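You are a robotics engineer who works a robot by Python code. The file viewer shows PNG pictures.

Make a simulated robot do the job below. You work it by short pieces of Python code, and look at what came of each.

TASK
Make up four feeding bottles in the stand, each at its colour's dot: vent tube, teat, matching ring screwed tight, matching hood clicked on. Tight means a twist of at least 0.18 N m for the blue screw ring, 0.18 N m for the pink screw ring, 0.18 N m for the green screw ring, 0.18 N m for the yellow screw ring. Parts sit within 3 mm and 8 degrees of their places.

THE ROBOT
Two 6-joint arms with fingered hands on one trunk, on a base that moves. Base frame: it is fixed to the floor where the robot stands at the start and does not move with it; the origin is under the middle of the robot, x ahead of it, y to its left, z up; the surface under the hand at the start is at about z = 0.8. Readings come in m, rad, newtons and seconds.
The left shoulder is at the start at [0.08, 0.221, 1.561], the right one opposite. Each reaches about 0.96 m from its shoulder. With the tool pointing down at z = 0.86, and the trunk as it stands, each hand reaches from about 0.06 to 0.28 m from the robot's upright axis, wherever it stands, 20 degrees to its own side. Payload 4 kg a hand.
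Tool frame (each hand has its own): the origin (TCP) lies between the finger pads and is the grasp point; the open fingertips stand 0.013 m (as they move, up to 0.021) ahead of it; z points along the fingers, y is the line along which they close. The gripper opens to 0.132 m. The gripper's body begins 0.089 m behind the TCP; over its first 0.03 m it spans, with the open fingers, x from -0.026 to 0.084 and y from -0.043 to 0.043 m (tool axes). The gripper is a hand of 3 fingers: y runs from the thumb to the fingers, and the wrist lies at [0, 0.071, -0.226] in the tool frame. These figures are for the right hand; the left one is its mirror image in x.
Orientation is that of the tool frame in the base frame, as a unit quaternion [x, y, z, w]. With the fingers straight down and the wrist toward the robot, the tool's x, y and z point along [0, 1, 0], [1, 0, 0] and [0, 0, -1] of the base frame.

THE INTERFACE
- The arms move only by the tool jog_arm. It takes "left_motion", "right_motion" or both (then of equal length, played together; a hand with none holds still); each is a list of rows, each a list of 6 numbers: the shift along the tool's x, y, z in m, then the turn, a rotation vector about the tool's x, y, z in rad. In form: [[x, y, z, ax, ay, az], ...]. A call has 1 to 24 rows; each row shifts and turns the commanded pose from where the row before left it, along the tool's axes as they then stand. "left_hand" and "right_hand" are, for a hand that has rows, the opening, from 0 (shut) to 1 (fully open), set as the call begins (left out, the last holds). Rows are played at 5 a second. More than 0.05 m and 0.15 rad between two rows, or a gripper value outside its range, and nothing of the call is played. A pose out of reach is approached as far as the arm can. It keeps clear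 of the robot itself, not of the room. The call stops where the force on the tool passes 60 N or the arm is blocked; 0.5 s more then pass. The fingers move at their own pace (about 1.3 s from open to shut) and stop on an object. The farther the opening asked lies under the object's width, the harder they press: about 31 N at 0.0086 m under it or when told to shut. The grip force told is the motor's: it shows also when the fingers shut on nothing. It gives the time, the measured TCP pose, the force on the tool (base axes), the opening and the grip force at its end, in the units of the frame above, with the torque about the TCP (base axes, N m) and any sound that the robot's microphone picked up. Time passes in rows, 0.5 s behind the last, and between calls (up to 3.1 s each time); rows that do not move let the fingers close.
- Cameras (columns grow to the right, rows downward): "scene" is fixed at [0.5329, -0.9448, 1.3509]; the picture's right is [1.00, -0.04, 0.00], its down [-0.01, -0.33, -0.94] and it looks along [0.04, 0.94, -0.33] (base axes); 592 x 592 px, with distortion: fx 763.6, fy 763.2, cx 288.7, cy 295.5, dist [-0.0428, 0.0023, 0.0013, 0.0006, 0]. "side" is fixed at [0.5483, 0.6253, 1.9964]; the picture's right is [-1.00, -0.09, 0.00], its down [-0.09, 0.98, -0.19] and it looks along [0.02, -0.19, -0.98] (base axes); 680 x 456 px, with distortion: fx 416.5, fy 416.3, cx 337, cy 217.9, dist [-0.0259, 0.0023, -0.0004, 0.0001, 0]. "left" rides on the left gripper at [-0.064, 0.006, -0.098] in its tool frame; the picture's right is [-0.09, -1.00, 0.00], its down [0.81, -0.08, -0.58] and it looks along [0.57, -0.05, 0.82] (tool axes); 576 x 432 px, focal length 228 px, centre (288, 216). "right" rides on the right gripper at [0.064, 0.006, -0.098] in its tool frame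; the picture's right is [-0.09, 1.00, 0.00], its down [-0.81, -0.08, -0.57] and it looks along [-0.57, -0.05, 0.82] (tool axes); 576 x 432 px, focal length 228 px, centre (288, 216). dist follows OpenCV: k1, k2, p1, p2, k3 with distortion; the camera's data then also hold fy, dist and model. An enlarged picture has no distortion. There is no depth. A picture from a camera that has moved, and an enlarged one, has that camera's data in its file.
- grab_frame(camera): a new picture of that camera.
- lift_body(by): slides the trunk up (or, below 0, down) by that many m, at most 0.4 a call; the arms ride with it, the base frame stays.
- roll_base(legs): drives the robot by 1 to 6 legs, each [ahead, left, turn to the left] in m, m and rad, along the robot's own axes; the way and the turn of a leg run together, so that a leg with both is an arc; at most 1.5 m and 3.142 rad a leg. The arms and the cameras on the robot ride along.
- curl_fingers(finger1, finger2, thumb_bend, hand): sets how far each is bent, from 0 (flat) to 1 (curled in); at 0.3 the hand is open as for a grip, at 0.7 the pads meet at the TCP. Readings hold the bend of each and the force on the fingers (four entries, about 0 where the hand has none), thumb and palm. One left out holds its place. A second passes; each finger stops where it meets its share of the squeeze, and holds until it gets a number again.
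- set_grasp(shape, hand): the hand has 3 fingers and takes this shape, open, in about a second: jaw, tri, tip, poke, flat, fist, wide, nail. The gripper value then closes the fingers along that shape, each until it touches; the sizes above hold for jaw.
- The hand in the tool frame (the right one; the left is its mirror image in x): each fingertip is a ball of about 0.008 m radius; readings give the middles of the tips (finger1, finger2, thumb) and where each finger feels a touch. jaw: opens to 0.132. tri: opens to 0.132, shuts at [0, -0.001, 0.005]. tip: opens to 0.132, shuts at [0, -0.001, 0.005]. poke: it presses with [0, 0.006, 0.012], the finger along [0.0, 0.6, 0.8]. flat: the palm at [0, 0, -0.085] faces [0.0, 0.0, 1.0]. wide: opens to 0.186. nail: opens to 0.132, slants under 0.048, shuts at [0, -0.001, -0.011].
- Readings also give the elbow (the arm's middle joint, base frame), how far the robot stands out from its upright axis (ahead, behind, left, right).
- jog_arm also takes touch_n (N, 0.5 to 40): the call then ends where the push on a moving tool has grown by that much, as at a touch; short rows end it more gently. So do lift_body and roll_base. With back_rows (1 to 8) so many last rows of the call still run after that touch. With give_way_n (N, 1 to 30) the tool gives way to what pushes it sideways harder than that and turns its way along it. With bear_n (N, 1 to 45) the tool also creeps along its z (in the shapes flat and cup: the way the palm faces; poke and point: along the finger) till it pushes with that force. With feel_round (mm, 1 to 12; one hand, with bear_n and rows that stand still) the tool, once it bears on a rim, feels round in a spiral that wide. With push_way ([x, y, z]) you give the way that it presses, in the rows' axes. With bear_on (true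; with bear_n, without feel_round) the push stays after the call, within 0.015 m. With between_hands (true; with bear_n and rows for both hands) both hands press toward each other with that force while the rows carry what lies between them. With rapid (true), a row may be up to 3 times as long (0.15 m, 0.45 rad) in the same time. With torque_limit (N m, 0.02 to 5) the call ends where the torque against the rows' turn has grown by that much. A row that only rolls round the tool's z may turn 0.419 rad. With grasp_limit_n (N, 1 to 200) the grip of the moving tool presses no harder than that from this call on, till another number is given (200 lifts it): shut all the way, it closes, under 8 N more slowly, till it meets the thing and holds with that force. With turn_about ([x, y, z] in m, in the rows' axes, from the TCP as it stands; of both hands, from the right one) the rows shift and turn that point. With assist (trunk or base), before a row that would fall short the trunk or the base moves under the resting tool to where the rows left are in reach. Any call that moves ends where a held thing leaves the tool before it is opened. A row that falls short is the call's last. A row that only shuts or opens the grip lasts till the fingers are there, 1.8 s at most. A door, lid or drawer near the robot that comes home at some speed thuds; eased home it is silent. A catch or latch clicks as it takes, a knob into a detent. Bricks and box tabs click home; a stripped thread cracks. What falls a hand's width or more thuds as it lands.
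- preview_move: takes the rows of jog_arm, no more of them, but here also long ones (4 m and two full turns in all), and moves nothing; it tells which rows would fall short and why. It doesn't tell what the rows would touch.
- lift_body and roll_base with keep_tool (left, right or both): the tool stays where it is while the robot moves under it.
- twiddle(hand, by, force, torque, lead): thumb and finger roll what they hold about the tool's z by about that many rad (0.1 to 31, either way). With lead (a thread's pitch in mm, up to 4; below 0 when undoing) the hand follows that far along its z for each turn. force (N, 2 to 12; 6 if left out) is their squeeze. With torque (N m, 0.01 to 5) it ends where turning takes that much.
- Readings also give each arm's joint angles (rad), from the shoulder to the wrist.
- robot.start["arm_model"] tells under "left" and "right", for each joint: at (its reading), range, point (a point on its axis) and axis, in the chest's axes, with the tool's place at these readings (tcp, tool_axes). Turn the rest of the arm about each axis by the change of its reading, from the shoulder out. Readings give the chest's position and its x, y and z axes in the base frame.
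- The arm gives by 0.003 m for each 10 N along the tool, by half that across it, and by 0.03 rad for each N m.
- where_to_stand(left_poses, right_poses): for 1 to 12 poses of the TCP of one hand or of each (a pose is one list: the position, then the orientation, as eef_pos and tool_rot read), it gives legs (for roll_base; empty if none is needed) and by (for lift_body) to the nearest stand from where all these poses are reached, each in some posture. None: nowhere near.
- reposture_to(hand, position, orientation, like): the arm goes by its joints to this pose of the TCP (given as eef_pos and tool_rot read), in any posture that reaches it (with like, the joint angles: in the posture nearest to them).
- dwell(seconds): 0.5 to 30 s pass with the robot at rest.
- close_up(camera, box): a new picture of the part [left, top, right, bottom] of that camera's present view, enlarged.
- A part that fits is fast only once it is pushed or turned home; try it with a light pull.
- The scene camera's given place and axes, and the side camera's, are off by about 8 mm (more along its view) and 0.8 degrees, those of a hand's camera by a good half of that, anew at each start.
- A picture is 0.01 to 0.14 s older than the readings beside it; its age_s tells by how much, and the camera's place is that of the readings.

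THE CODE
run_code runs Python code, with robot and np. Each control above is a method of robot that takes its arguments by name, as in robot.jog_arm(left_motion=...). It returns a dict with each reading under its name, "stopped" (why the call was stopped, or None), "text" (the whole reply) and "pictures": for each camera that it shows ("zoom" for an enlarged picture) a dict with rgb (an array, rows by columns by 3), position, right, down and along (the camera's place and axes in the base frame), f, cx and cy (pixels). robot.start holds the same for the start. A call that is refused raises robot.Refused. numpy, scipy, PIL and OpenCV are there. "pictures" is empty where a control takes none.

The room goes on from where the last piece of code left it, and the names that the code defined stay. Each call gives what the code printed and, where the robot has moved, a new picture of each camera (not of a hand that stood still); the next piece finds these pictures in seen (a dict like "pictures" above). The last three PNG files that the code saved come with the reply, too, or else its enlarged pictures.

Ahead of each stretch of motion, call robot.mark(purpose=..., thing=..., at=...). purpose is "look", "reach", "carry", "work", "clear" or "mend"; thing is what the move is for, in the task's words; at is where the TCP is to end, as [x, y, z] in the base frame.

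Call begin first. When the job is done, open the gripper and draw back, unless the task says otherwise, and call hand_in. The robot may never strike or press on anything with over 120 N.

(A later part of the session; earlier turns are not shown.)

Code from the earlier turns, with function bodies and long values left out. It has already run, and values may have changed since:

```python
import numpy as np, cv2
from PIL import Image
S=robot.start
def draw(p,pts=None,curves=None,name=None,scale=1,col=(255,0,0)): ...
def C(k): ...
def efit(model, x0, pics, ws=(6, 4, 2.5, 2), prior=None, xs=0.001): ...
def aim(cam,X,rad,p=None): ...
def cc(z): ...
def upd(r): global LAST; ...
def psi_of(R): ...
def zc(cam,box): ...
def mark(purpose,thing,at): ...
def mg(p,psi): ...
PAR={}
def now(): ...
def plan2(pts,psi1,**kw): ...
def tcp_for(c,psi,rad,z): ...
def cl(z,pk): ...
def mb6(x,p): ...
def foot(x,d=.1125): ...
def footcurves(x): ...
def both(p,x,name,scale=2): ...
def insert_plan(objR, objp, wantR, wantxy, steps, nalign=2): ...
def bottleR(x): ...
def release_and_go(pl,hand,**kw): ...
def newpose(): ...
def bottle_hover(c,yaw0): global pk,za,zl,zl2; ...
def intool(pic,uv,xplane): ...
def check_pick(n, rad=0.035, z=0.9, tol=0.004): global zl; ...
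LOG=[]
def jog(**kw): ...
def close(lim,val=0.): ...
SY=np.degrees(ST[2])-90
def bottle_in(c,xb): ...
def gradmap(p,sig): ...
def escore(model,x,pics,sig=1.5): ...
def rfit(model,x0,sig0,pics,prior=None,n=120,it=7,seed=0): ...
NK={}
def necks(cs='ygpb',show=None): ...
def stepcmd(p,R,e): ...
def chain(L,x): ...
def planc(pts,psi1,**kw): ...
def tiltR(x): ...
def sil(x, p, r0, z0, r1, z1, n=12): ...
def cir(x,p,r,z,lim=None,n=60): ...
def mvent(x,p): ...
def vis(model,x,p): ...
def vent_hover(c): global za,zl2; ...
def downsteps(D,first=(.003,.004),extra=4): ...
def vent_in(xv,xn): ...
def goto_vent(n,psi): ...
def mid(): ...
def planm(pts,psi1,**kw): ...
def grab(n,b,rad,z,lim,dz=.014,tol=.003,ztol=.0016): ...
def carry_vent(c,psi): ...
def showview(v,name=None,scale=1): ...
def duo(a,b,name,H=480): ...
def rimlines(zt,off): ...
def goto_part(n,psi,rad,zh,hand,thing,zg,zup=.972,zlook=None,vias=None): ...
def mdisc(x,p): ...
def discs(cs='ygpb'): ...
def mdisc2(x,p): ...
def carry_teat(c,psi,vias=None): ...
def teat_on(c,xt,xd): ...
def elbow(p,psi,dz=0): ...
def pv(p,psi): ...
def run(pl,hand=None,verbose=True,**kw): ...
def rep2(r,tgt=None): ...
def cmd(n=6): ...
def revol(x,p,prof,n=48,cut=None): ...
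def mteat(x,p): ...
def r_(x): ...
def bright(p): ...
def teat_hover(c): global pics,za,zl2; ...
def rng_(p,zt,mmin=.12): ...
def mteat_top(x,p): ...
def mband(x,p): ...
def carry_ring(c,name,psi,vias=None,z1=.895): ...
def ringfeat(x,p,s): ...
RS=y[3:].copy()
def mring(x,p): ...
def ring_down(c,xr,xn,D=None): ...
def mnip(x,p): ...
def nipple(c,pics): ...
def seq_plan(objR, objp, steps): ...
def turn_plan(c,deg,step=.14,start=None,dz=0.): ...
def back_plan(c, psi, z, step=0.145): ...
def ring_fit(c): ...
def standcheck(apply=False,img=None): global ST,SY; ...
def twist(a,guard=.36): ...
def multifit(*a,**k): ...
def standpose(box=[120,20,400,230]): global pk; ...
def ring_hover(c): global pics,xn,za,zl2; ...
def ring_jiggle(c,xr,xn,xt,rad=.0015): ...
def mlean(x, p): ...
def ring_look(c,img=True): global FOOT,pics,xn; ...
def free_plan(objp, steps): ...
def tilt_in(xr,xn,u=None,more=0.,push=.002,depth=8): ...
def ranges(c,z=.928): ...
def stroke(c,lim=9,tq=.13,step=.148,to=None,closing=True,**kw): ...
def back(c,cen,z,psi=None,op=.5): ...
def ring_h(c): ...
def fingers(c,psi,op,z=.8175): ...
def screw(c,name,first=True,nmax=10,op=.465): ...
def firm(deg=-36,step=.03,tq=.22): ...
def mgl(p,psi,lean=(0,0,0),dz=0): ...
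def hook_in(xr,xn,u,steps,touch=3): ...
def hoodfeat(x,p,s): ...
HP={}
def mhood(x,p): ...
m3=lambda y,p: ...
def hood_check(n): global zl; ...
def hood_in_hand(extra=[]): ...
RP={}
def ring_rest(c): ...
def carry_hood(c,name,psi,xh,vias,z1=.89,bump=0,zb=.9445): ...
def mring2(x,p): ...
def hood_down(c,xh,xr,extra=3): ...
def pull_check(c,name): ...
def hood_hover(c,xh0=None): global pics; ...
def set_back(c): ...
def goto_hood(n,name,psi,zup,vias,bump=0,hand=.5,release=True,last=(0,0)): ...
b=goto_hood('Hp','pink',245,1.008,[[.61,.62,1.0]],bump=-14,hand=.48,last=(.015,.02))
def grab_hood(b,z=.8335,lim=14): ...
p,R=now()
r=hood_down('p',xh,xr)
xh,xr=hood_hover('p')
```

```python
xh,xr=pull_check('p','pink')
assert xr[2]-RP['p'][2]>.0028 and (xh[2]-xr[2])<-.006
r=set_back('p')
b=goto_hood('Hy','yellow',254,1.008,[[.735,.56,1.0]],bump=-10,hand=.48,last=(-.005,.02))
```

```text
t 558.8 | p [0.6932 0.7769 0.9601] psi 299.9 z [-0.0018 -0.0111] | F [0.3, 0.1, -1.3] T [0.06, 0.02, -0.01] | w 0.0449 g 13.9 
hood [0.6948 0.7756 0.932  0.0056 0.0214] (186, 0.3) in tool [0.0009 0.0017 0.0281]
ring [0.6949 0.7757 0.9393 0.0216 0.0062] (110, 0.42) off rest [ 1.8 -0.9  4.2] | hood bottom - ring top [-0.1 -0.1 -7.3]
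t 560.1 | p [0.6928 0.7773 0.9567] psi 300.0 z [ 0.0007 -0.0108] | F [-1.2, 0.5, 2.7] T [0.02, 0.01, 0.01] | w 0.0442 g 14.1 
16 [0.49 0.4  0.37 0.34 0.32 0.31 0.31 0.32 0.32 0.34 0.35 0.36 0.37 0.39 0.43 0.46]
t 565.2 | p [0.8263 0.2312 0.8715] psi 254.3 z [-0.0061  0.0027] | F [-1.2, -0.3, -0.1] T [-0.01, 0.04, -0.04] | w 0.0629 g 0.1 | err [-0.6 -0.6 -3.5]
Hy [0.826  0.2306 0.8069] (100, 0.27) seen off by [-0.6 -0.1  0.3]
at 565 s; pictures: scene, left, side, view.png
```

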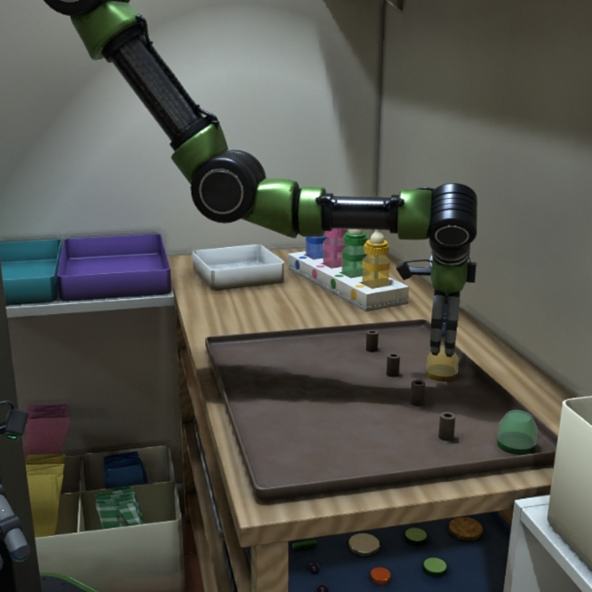

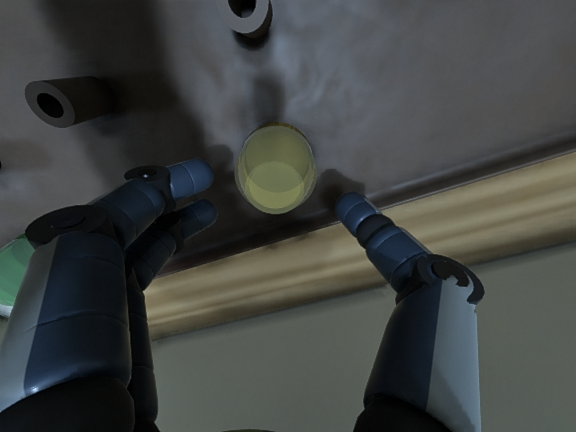

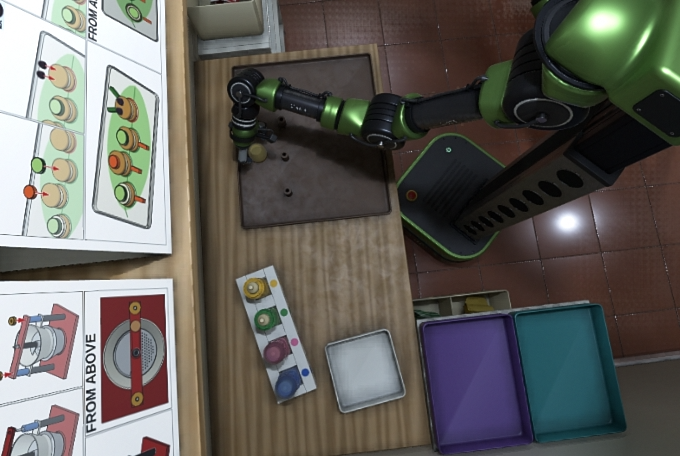

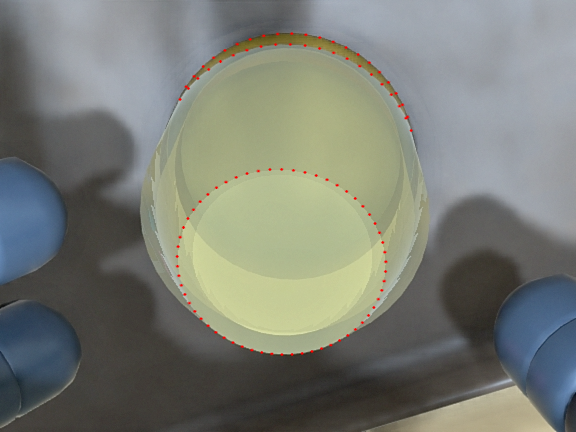

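```python
r=grab_hood(b)
xh=hood_in_hand();p,R=now();HIN=R.T@(xh[:3]-p)
assert abs(r['left_grip_width']-.0455)<.002
r=carry_hood('y','yellow',298,xh,[[.785,.50,1.02]],z1=.885,bump=-5,zb=.942)
xh,xr=hood_hover('y')
```

```text
t 566.4 | p [0.8265 0.2317 0.8336] psi 254.3 z [-0.0014  0.0042] | F [-0.1, 0.3, -0.1] T [0.0, 0.02, 0.03] | w 0.0629 g 0.0 | err [0.1 0.  0.1]
t 567.9 | p [0.8267 0.2316 0.8335] psi 254.3 z [-0.0003  0.004 ] | F [-0.5, 0.0, 0.3] T [0.01, 0.0, -0.03] | w 0.0456 g 13.8 
   tips [[-0.0119, 0.0311, 0.0049], [0.0123, 0.0312, 0.0052], [-0.0005, -0.0303, 0.0028]] [6.1, 7.0, 0.1, 0.0, 13.0, 0.0]
hood [0.8269 0.2308 0.8076 0.0256 0.0046] (100, 0.21) in tool [0.0005 0.0008 0.0259]
14 [0.51 0.43 0.38 0.34 0.3  0.27 0.23 0.2  0.18 0.17 0.18 0.21 0.26 0.3 ]
t 572.0 | p [0.7687 0.6275 0.9654] psi 297.7 z [ 0.0043 -0.0054] | F [-0.2, -0.5, -0.2] T [0.02, -0.03, 0.0] | w 0.0456 g 14.2 | err [ 2.2  1.6 -2.5]
hood [0.7698 0.6277 0.9387 0.0039 0.0192] (190, 0.48) in tool [0.001  0.0002 0.0267]
ring [0.7674 0.6256 0.9368 0.0494 0.0249] (106, 0.48) off rest [0.1 0.1 1.6] | hood bottom - ring top [2.4 2.1 1.9]
at 572 s; pictures: scene, left, side, view.png
```

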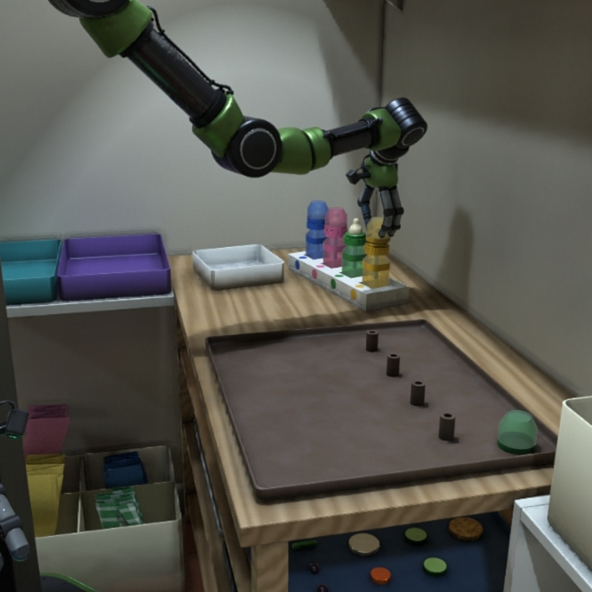

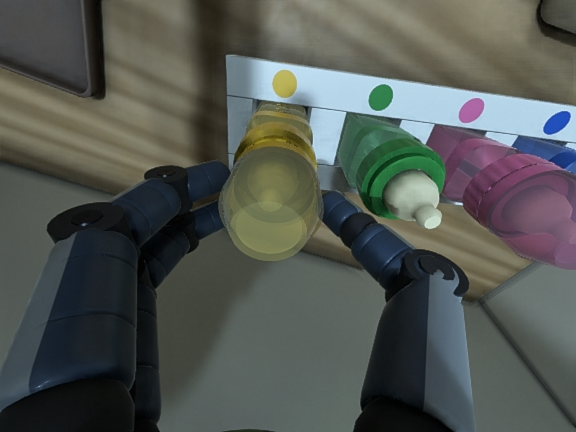

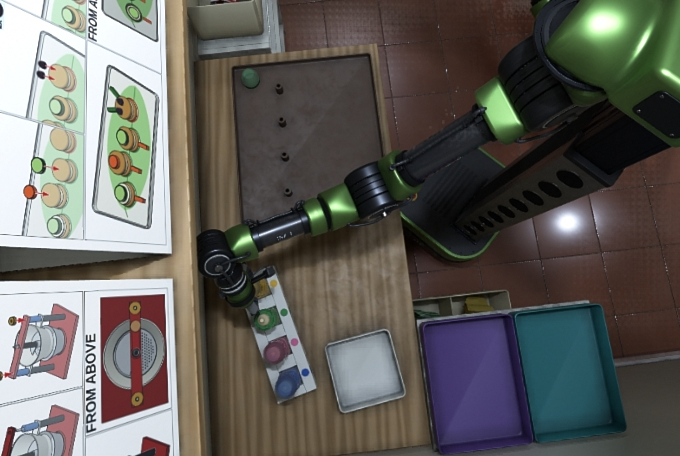

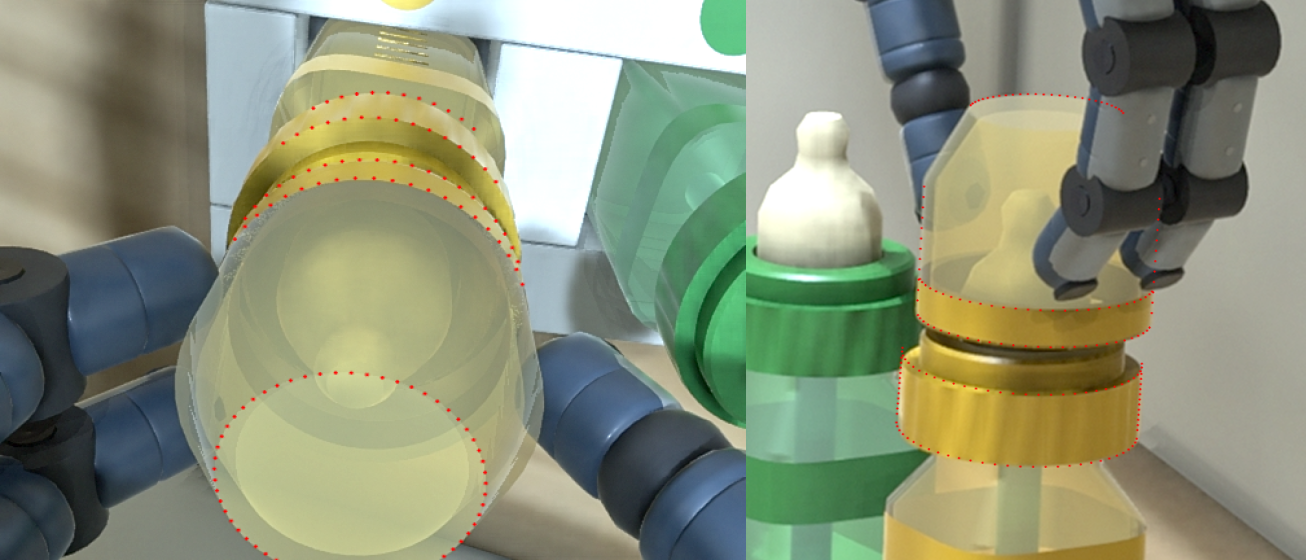

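```python
def hood_down(c,xh,xr,extra=3,bias=(0,0)):
    H=xh[2]-xr[2];n=max(3,int(np.ceil((H-.0015)/.003)));steps=[(H-.0015)/n]*n+[.0012]*7+[.001]*extra
    pl=insert_plan(tiltR(xh),xh[:3],np.eye(3),xr[:2]+bias,steps,nalign=max(2,n-1))
    z0=now()[0][2];r=run(pl,touch_n=4);print('hood bottom over ring top',round((H-(z0-now()[0][2]))*1000,1),r['left_finger forces']);return r
xr[2]=RP['y'][2]+.0003
r=hood_down('y',xh,xr,bias=(.0003,.0003))
xh,xr=hood_hover('y')
```

```text
t 575.3 STOP | p [0.7657 0.6254 0.9547] psi 297.8 z [ 0.0189 -0.0055] | F [-0.2, -0.9, 1.7] T [0.03, -0.01, -0.03] | w 0.0458 g 13.6 | err [-0.4 -0.4  2.4]
   > heard: snap
   > stopped in row 13 (left hand): the force on the tool changed by as much as was asked
hood bottom over ring top -7.5 [6.8, 8.0, 0.0, 0.1, 14.0, 0.0]
hood [ 0.7672  0.6257  0.9289 -0.0069  0.0039] (181, 0.29) in tool [0.0011 0.     0.0259]
ring [0.7671 0.6259 0.9366 0.0234 0.001 ] (115, 0.4) off rest [-0.2  0.4  1.3] | hood bottom - ring top [ 0.1 -0.2 -7.7]
at 575 s; pictures: scene, left, side, view.png
```

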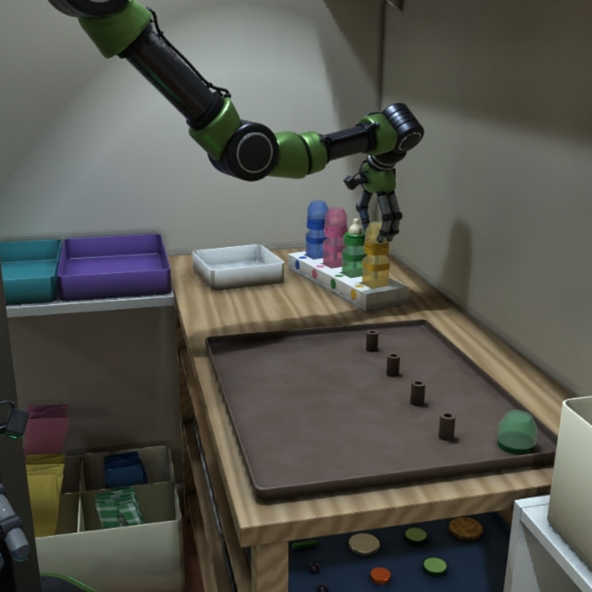

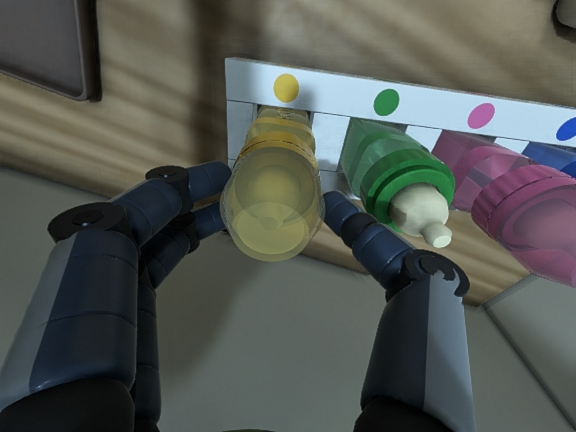

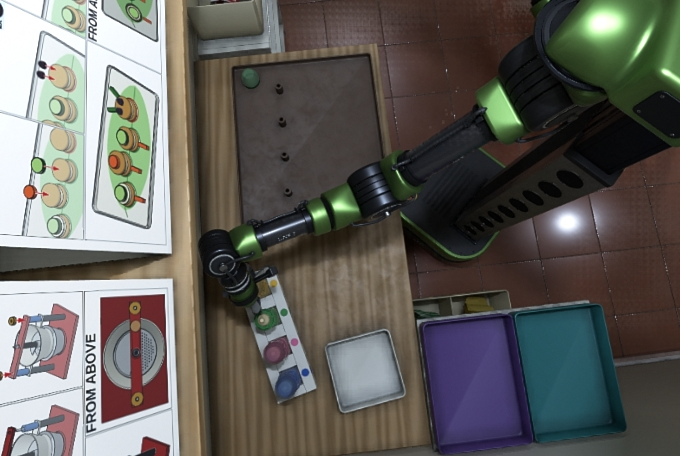

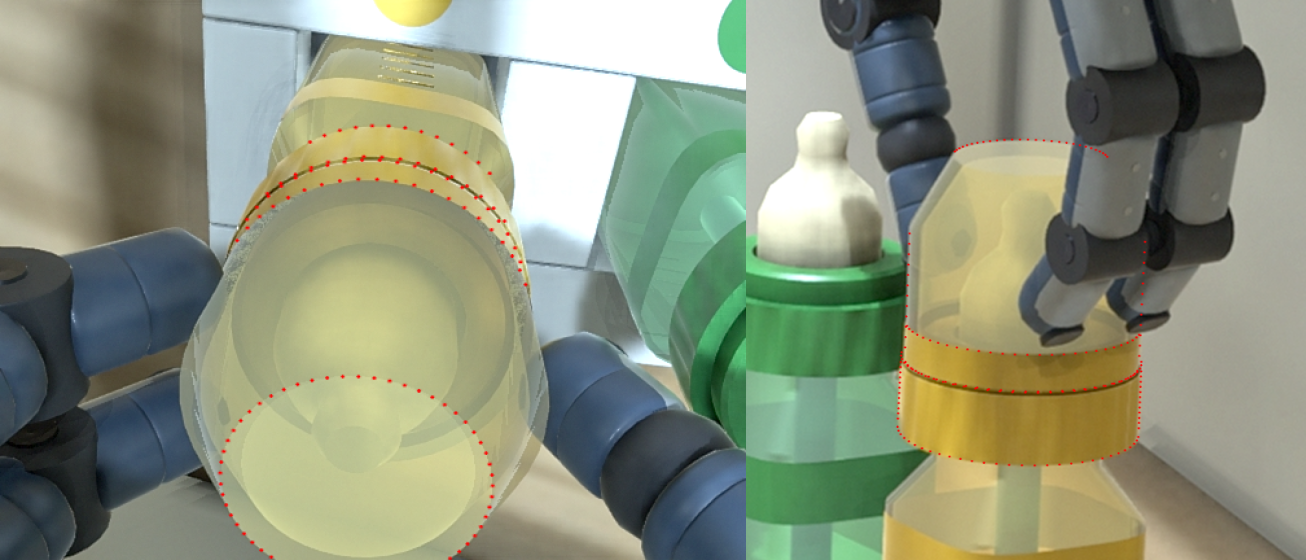

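```python
xh,xr=pull_check('y','yellow')
assert xr[2]-RP['y'][2]>.003 and (xh[2]-xr[2])<-.006
r=set_back('y')
for low in (0,.05,.078,.10,.12):
    print(low,[(psi,mg([*HP['Hg'][:2],.8335+low],psi)[0],mg([*HP['Hg'][:2],.885+low],psi)[0]) for psi in range(170,250,10)])
    ok=[psi for psi in range(220,340,2) if mg([*NK['g'][:2],1.022+low],psi)[0]>.06];print('   green bottle psi',ok[0],ok[-1])
z1=cc(zc('side',[222,52,298,103]));z2=cc(zc('scene',[470,385,592,507]))
cur=fingers(HP['Hg'],205,.48,z=.8205)
duo(draw(bright(z1),curves=cur,scale=2),draw(bright(z2),curves=cur,scale=2),'a.png',H=600)
```

```text
t 576.4 | p [0.7648 0.626  0.9593] psi 297.7 z [ 0.0217 -0.0111] | F [-0.5, 1.3, -1.6] T [0.06, 0.08, 0.01] | w 0.0459 g 13.8 
hood [ 0.7668  0.6254  0.9328 -0.0034  0.0003] (184, 0.27) in tool [0.0011 0.0008 0.0266]
ring [ 0.7667  0.6255  0.9405  0.0265 -0.0017] (114, 0.26) off rest [-0.6  0.   5.2] | hood bottom - ring top [ 0.  -0.1 -7.7]
t 577.6 | p [0.7648 0.6255 0.9544] psi 297.8 z [ 0.0244 -0.0106] | F [0.1, 0.6, 3.1] T [0.09, 0.09, 0.04] | w 0.0459 g 14.0 
0 [(170, -1.0, 0.28), (180, -1.0, 0.4), (190, -1.0, 0.31), (200, -1.0, 0.16), (210, -1.0, -1.0), (220, -1.0, -1.0), (230, -1.0, -1.0), (240, -1.0, -1.0)]
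   green bottle psi 234 324
0.05 [(170, 0.28, 0.22), (180, 0.39, 0.45), (190, 0.3, 0.57), (200, 0.14, 0.49), (210, -1.0, 0.38), (220, -1.0, 0.2), (230, -1.0, -1.0), (240, -1.0, -1.0)]
   green bottle psi 234 314
0.078 [(170, 0.25, 0.2), (180, 0.49, 0.42), (190, 0.47, 0.62), (200, 0.37, 0.59), (210, 0.22, 0.5), (220, -1.0, 0.38), (230, -1.0, 0.18), (240, -1.0, -1.0)]
   green bottle psi 236 308
0.1 [(170, 0.22, 0.19), (180, 0.45, 0.39), (190, 0.56, 0.59), (200, 0.48, 0.66), (210, 0.37, 0.58), (220, 0.19, 0.47), (230, -1.0, 0.33), (240, -1.0, 0.01)]
   green bottle psi 236 304
0.12 [(170, 0.21, 0.17), (180, 0.43, 0.37), (190, 0.63, 0.57), (200, 0.56, 0.71), (210, 0.46, 0.63), (220, 0.33, 0.54), (230, 0.07, 0.41), (240, -1.0, 0.23)]
   green bottle psi 236 300
at 578 s; pictures: scene, side, view.png
```

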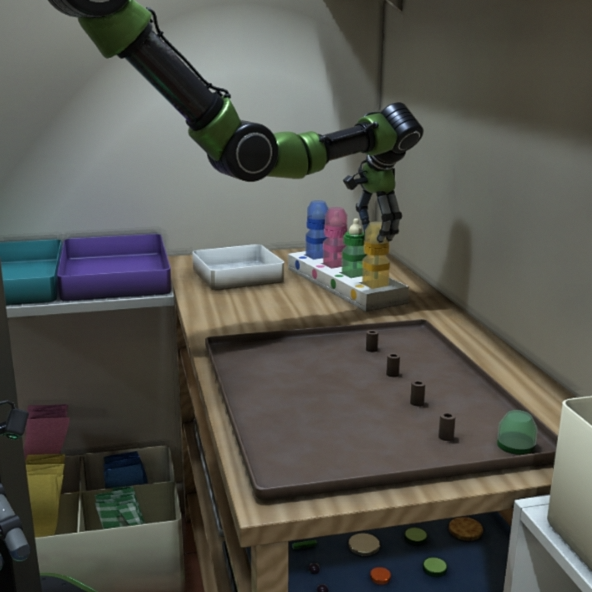

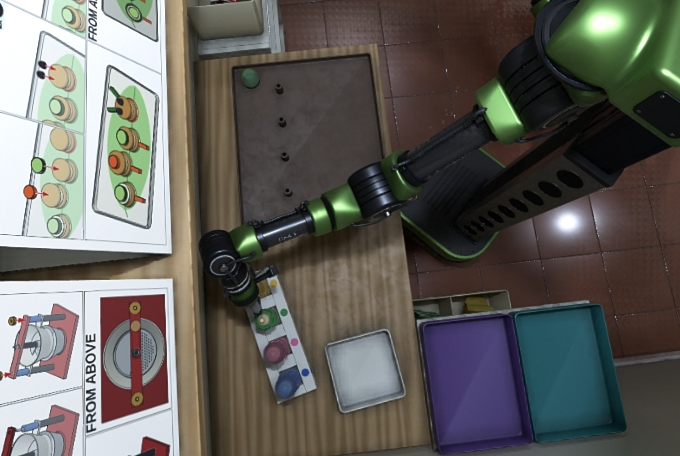

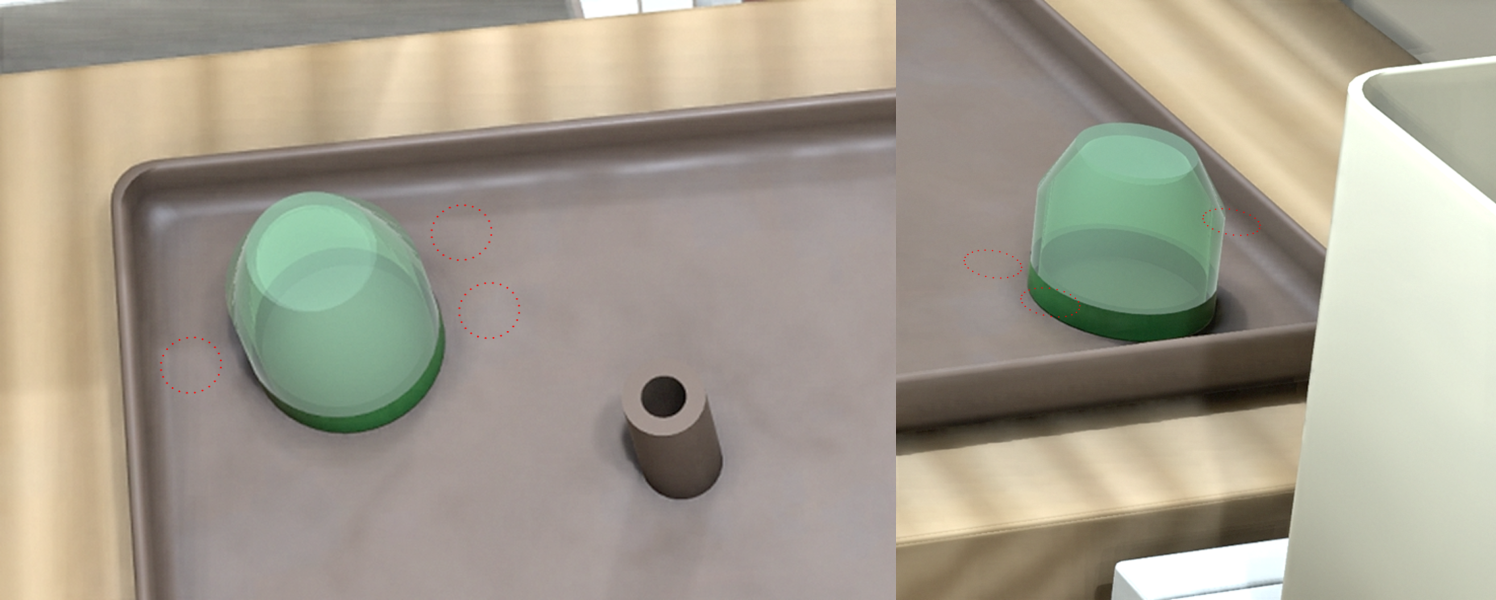

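```python
LOG.clear();p,R=now();psi=202;tg=tcp_for(HP['Hg'],psi,.026,.958)
pl=plan2([[p[0],p[1],1.008],[.805,.40,1.003],tg],psi,rad=[.014,.1],bump=-4);print(len(pl['rows']),pl['m'].round(2),pl['j'])
mark('reach','green hood',[tg[0],tg[1],.834])
r=release_and_go(pl,.48)
p,R=now();assert not r['stopped'] and np.linalg.norm(p-tg)<.009
r=upd(robot.lift_body(by=-.078));LOG.clear();rep2(r)
b=hood_check('Hg')
```

```text
17 [0.28 0.22 0.22 0.23 0.25 0.27 0.3  0.34 0.37 0.41 0.46 0.51 0.57 0.63 0.71 0.63 0.55] [4 4 4 4 4 4 4 4 4 4 4 4 4 4 4 2 2]
t 583.3 | p [ 0.8818 -0.0069  0.9547] psi 201.9 z [-0.003  -0.0008] | F [-0.1, 0.7, -0.6] T [0.01, 0.01, -0.03] | w 0.0626 g 0.0 | err [ 1.1 -0.  -3.3]
t 584.7 | p [ 0.8827 -0.0071  0.8777] psi 201.9 z [-0.0017 -0.0004] | F [-1.1, 0.5, 0.2] T [0.02, 0.01, 0.01] | w 0.0626 g 0.1 
Hg [ 0.8805 -0.0072  0.8068] (100, 0.27) seen off by [0.7 0.1 0.1]
at 585 s; pictures: scene, right, left, side, view.png
```

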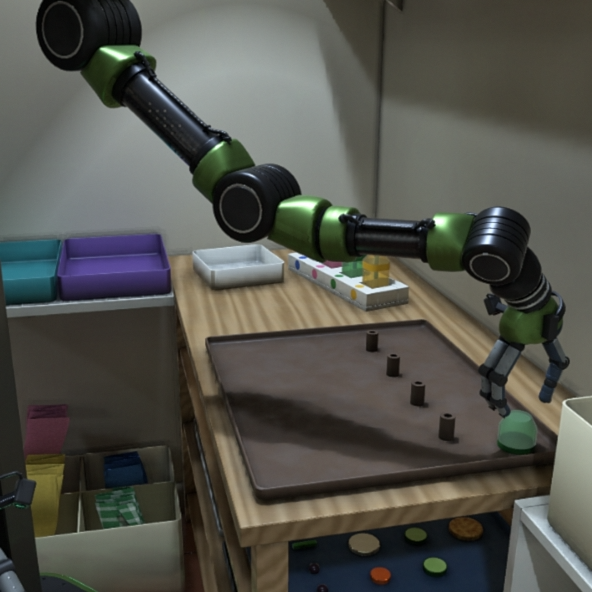

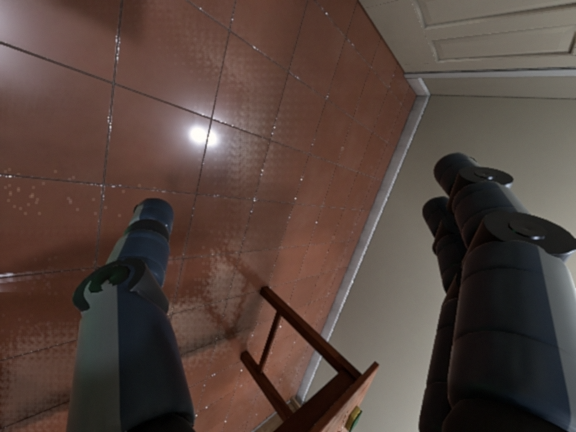

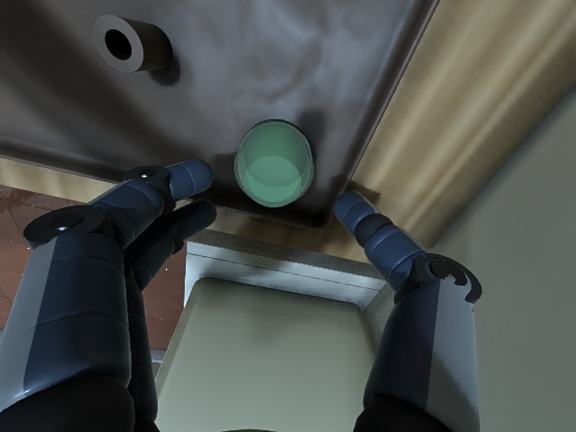

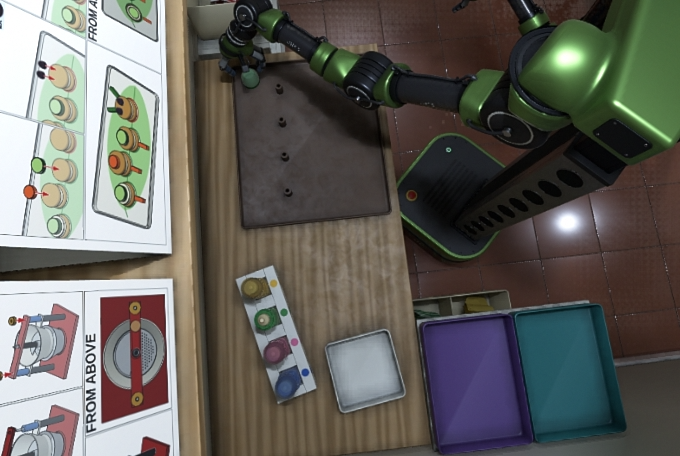

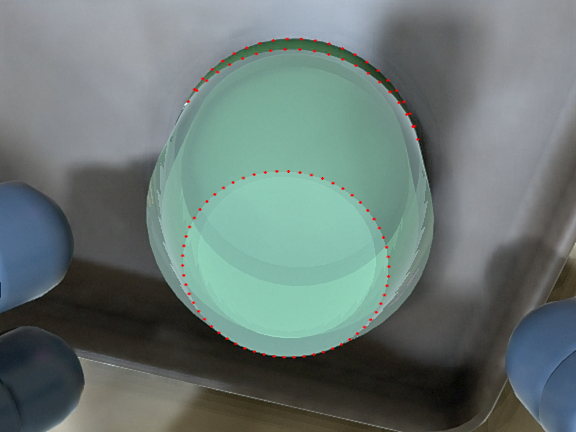

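```python
r=grab_hood(b)
xh=hood_in_hand();p,R=now();HIN=R.T@(xh[:3]-p)
assert abs(r['left_grip_width']-.0455)<.002
r=carry_hood('g','green',292,xh,[[.735,.52,1.022]],z1=.888,bump=-6,zb=.944)
xh,xr=hood_hover('g')
```

```text
t 586.3 | p [ 0.8797 -0.0084  0.8326] psi 201.8 z [-0.0034 -0.0007] | F [-0.3, -0.1, 0.1] T [0.01, -0.01, -0.03] | w 0.0626 g 0.1 | err [-1.8 -1.5 -0.9]
t 587.9 | p [ 0.8797 -0.0084  0.8325] psi 201.8 z [-0.0031 -0.0008] | F [-0.3, 0.1, -0.1] T [0.04, -0.01, -0.01] | w 0.0453 g 13.6 
   tips [[-0.0118, 0.0309, 0.0053], [0.0118, 0.0313, 0.0052], [0.0006, -0.0299, 0.0032]] [6.5, 7.0, 0.0, 0.1, 13.2, 0.0]
hood [ 0.8785 -0.0089  0.8078  0.0138 -0.0206] (100, 0.15) in tool [0.     0.0012 0.0246]
21 [0.45 0.65 0.66 0.58 0.52 0.46 0.41 0.36 0.31 0.27 0.23 0.2  0.16 0.14 0.13 0.13 0.15 0.17 0.22 0.27 0.3 ]
t 593.4 | p [0.7275 0.7038 0.9713] psi 292.0 z [0.0036 0.0014] | F [0.2, 0.7, 0.4] T [0.01, 0.03, 0.0] | w 0.0453 g 13.9 | err [-2.1  1.5  2.7]
hood [0.7286 0.703  0.9459 0.0113 0.0187] (176, 0.47) in tool [0.0006 0.0011 0.0254]
ring [ 0.7304  0.7015  0.9361  0.0123 -0.0047] (98, 0.26) off rest [0.2 0.3 1. ] | hood bottom - ring top [-1.8  1.5  9.8]
at 593 s; pictures: scene, left, side, view.png
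```

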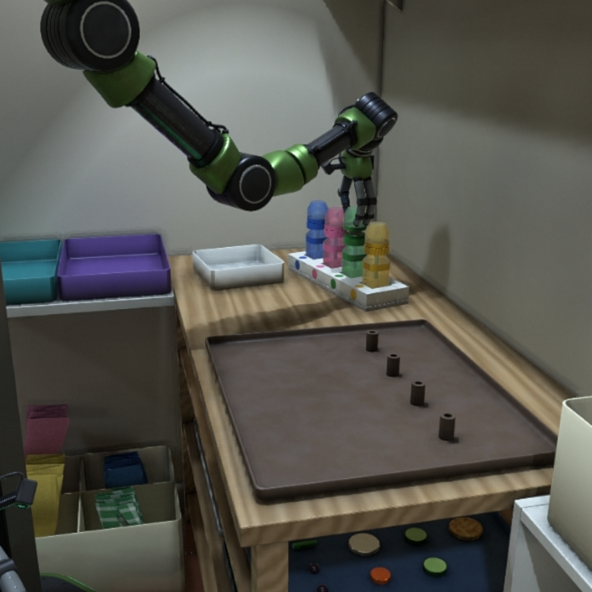

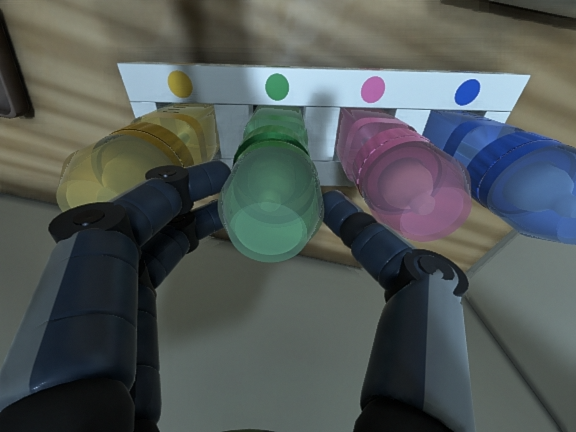

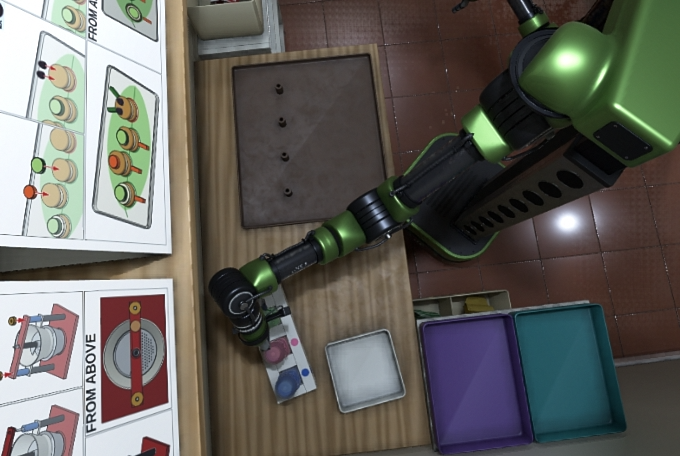

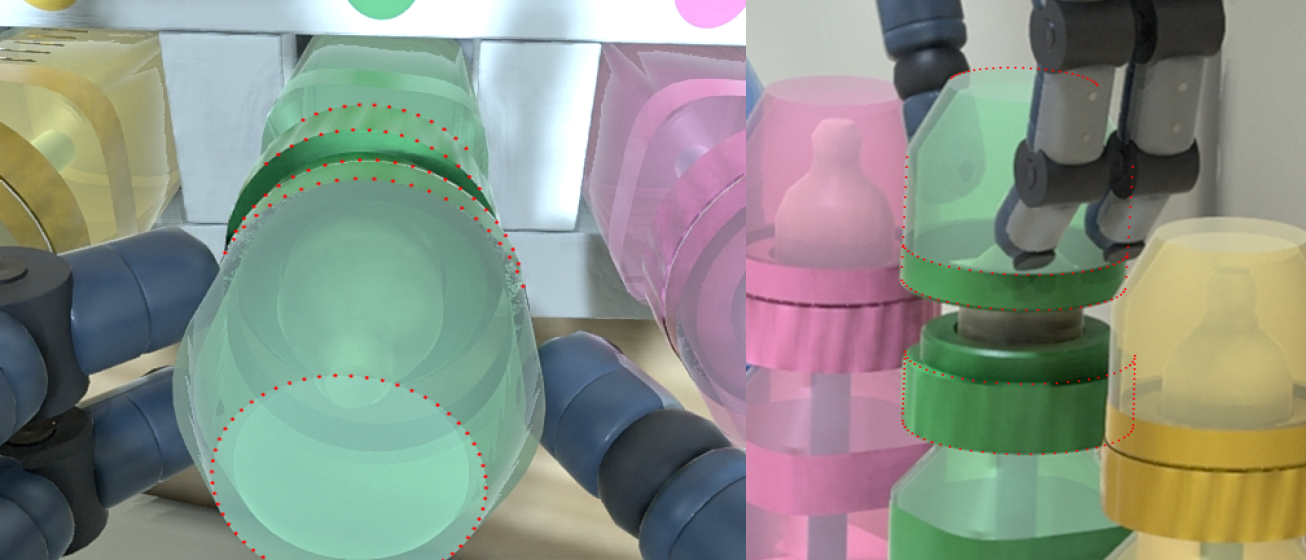

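```python
xr[2]=RP['g'][2]+.0004
r=hood_down('g',xh,xr,bias=(-.0004,.0001))
xh,xr=hood_hover('g')
```

```text
t 596.8 STOP | p [0.7299 0.7016 0.9536] psi 292.1 z [ 0.0218 -0.0083] | F [-1.1, -0.6, 1.7] T [0.02, 0.02, 0.02] | w 0.0453 g 14.3 | err [ 1.4 -1.   2.6]
   > heard: snap
   > stopped in row 13 (left hand): the force on the tool changed by as much as was asked
hood bottom over ring top -7.3 [6.7, 7.0, 0.1, 0.0, 13.7, 0.0]
hood [ 0.7307  0.701   0.9289 -0.0018  0.0124] (171, 0.29) in tool [0.0001 0.0005 0.0247]
ring [ 0.7312  0.7015  0.9359 -0.0047  0.0051] (95, 0.25) off rest [1.1 0.3 0.7] | hood bottom - ring top [-0.6 -0.5 -7. ]
at 597 s; pictures: scene, left, side, view.png
```

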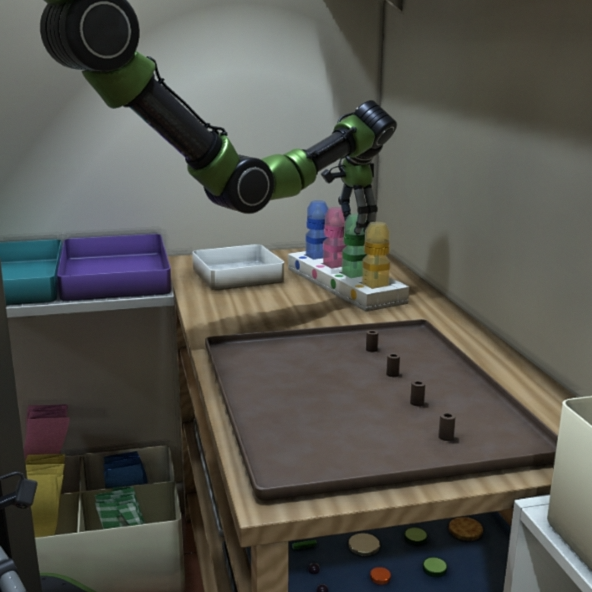

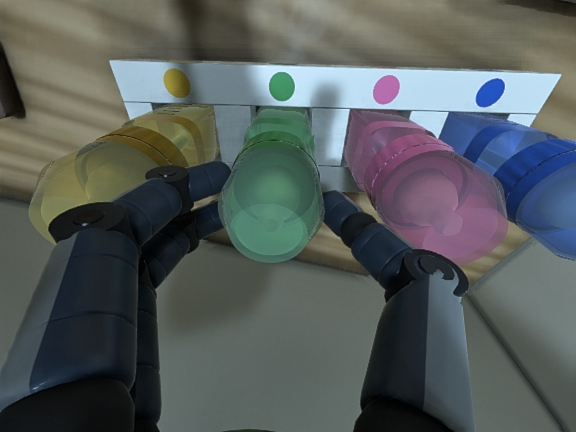

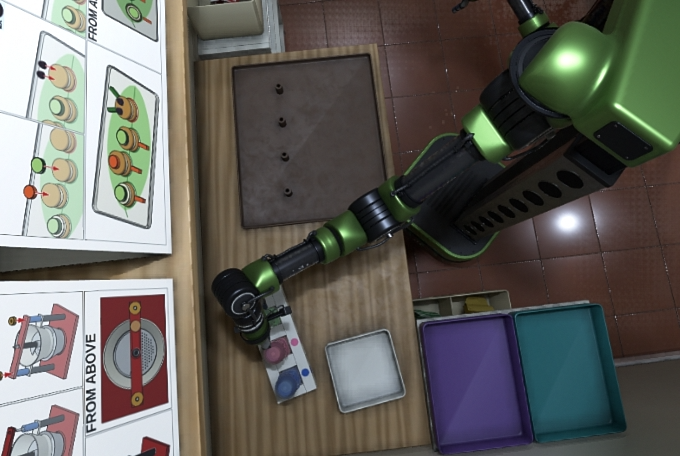

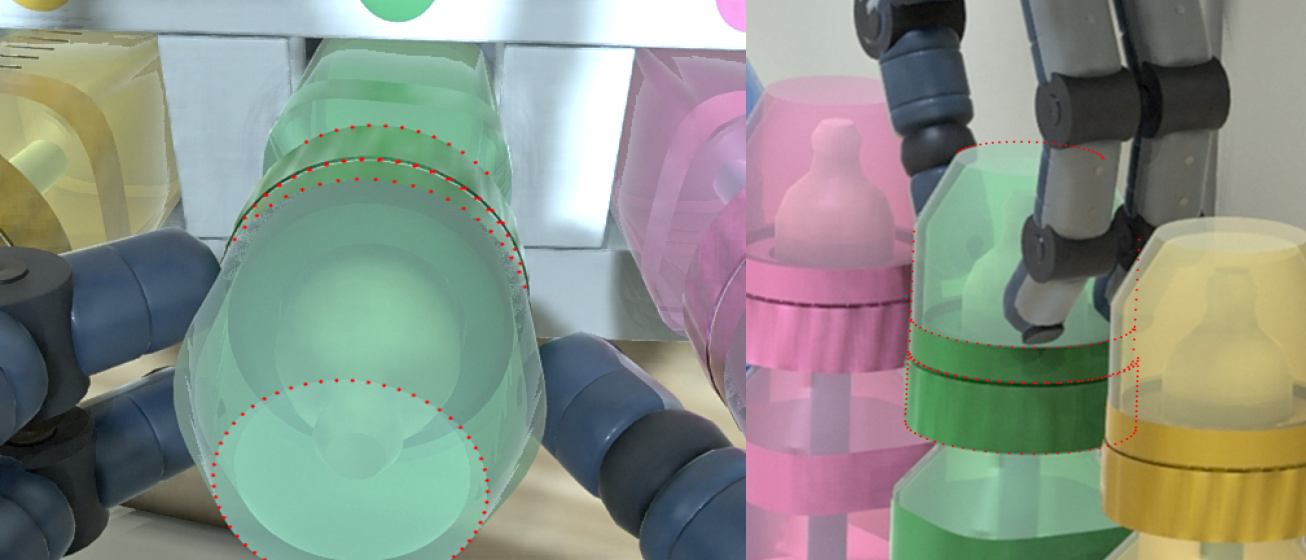

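```python
xh,xr=pull_check('g','green')
assert xr[2]-RP['g'][2]>.0028 and (xh[2]-xr[2])<-.006
r=set_back('g')
LOG.clear();p,R=now();tg=np.array([.66,.50,1.03])
pl=plan2([[p[0],p[1],1.014],tg],262,rad=[.014]);print(len(pl['rows']),pl['m'].round(2))
mark('clear','green hood',tg.tolist())
r=release_and_go(pl,.47)
print(r['left_elbow'])
z1=zc('scene',[283,190,423,330]);z2=zc('side',[190,250,390,415])
duo(bright(z1)['rgb'],bright(z2)['rgb'],'a.png',H=640)
```

```text
t 597.8 | p [0.7303 0.7012 0.9573] psi 292.1 z [ 0.0204 -0.0069] | F [0.0, 1.3, -0.7] T [0.01, -0.01, 0.01] | w 0.0453 g 14.1 
hood [0.7308 0.7005 0.9314 0.0036 0.0135] (167, 0.27) in tool [-0.0002  0.0004  0.0258]
ring [ 0.7313  0.7011  0.9384 -0.0012  0.0022] (94, 0.22) off rest [ 1.2 -0.1  3.3] | hood bottom - ring top [-0.5 -0.6 -7. ]
t 599.5 STOP | p [0.7282 0.7006 0.9533] psi 292.0 z [ 0.0195 -0.0068] | F [-1.2, 0.2, 1.9] T [0.04, 0.03, 0.05] | w 0.0453 g 13.8 
   > stopped in row 5 (left hand): the force on the tool changed by as much as was asked
8 [0.29 0.22 0.17 0.13 0.1  0.07 0.06 0.05]
t 602.6 | p [0.6625 0.5023 1.0308] psi 262.4 z [ 0.0016 -0.0005] | F [-0.7, 0.9, 0.4] T [0.03, 0.0, 0.02] | w 0.0615 g 0.0 | err [2.5 2.3 0.8]
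[0.4158, 0.3412, 1.024]
at 603 s; pictures: scene, left, side, view.png
```

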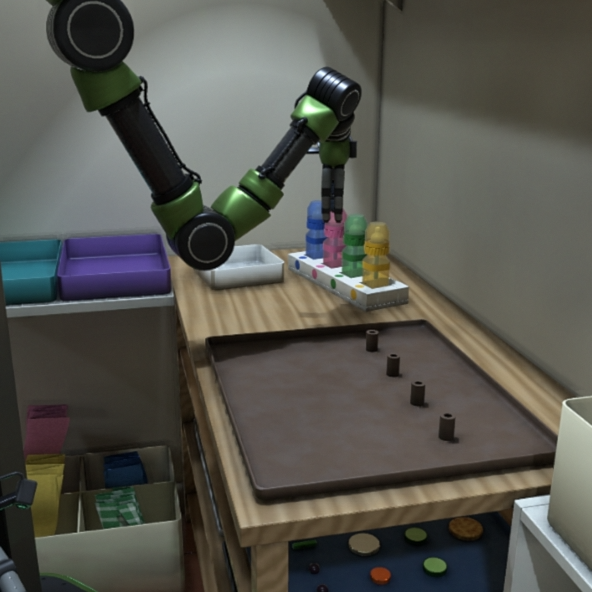

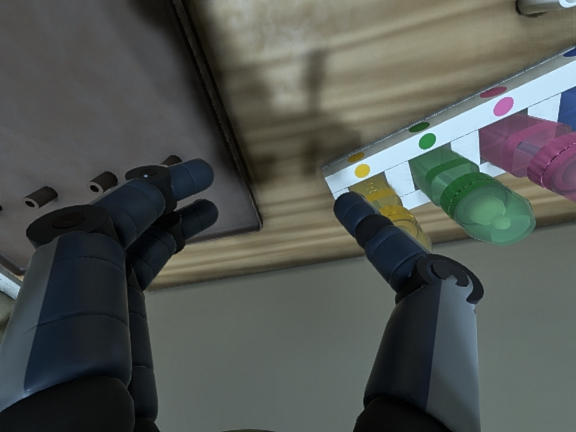

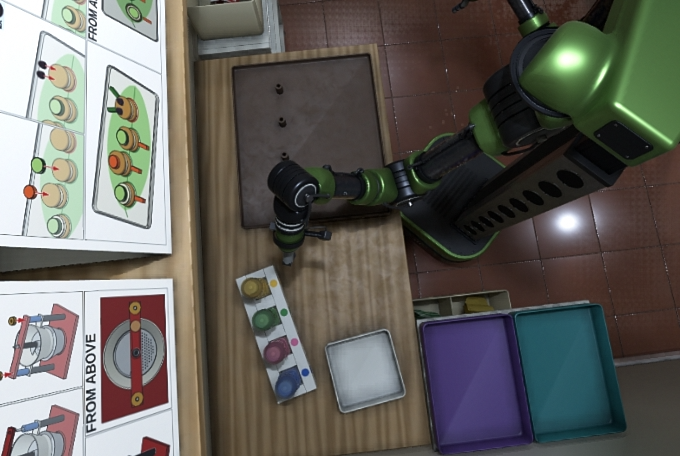

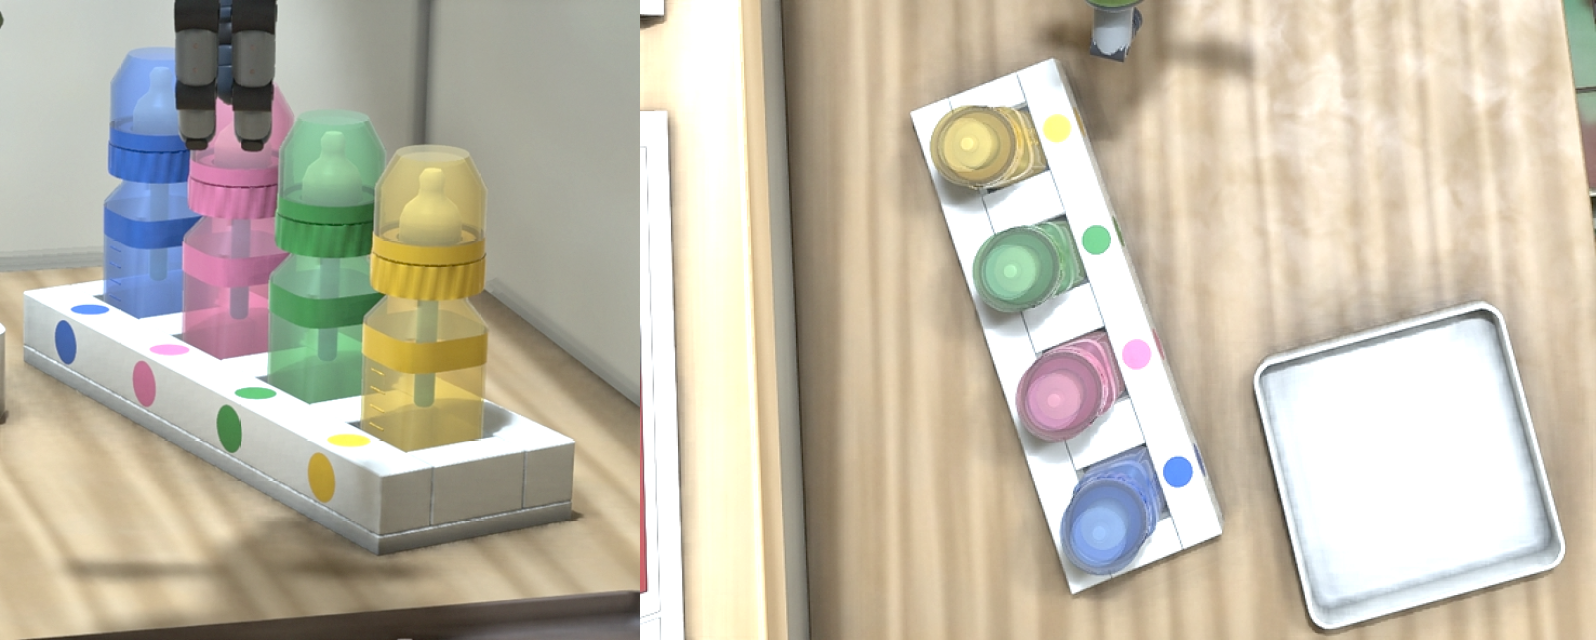

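```python
xs=standcheck();S_=PAR['stand'];ax=np.array([np.cos(xs[2]),np.sin(xs[2])])
for i,c in enumerate('ygpb'):
    pc=xs[:2]+ax*S_[4]*(i-1.5)
    pics_=[cc(aim('scene',NK[c]+[0,0,-.01],.04)),cc(aim('side',NK[c]+[0,0,0],.04))]
    xn,st=efit(mband,[*NK[c],np.radians(SY-2)],pics_,prior=lambda y:(y[:3]-NK[c])/.002,ws=(5,3,2))
    def mr(y,p):
        if p['cam']=='side': return [cir([*y,0,0],p,RS[4],RS[5])]
        return mring2([*y,0,0],p)
    yr,st2,sc=multifit(mr,RP[c],[.001,.001,.0005],pics_,n=6)
    yh,st3,sc=multifit(m3,RP[c]-[0,0,.0065],[.001,.001,.0005],pics_,n=6)
    print(c,'bottle off pocket centre mm',((xn[:2]-pc)*1000).round(1),'neck z %.4f'%xn[2],'yaw off %.1f'%(np.degrees(xn[3])-SY),st,'| ring over neck %.1f'%((yr[2]-xn[2])*1000),'ring off pocket',((yr[:2]-pc)*1000).round(1),'| hood-ring',((yh-yr)*1000).round(1))
a=zc('scene',[295,195,395,295]);duo(S['pictures']['side']['rgb'],robot.grab_frame(camera='side')['pictures']['side']['rgb'],'cmp.png',H=456)
Image.fromarray(cv2.resize(a['rgb'],None,fx=1.5,fy=1.5,interpolation=cv2.INTER_CUBIC)).save('view.png')
```

```text
stand moved mm [-0.1  0.1] deg -0.05 (491, 0.26)
y bottle off pocket centre mm [ 0.4 -0.1] neck z 0.9232 yaw off -1.5 (179, 0.25) | ring over neck 12.5 ring off pocket [0.5 1.4] | hood-ring [-0.1 -0.8 -7. ]
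g bottle off pocket centre mm [ 0. -0.] neck z 0.9231 yaw off -3.2 (146, 0.23) | ring over neck 12.5 ring off pocket [0.9 1.4] | hood-ring [-0.9 -0.6 -7. ]
p bottle off pocket centre mm [ 0.2 -0.4] neck z 0.9232 yaw off -2.8 (170, 0.26) | ring over neck 12.4 ring off pocket [0.5 1.6] | hood-ring [-0.6 -1.7 -6.5]
b bottle off pocket centre mm [0.1 0. ] neck z 0.9230 yaw off -2.7 (165, 0.24) | ring over neck 12.4 ring off pocket [0.8 2. ] | hood-ring [-0.3 -2.3 -6.7]
at 603 s; pictures: cmp.png, view.png
```

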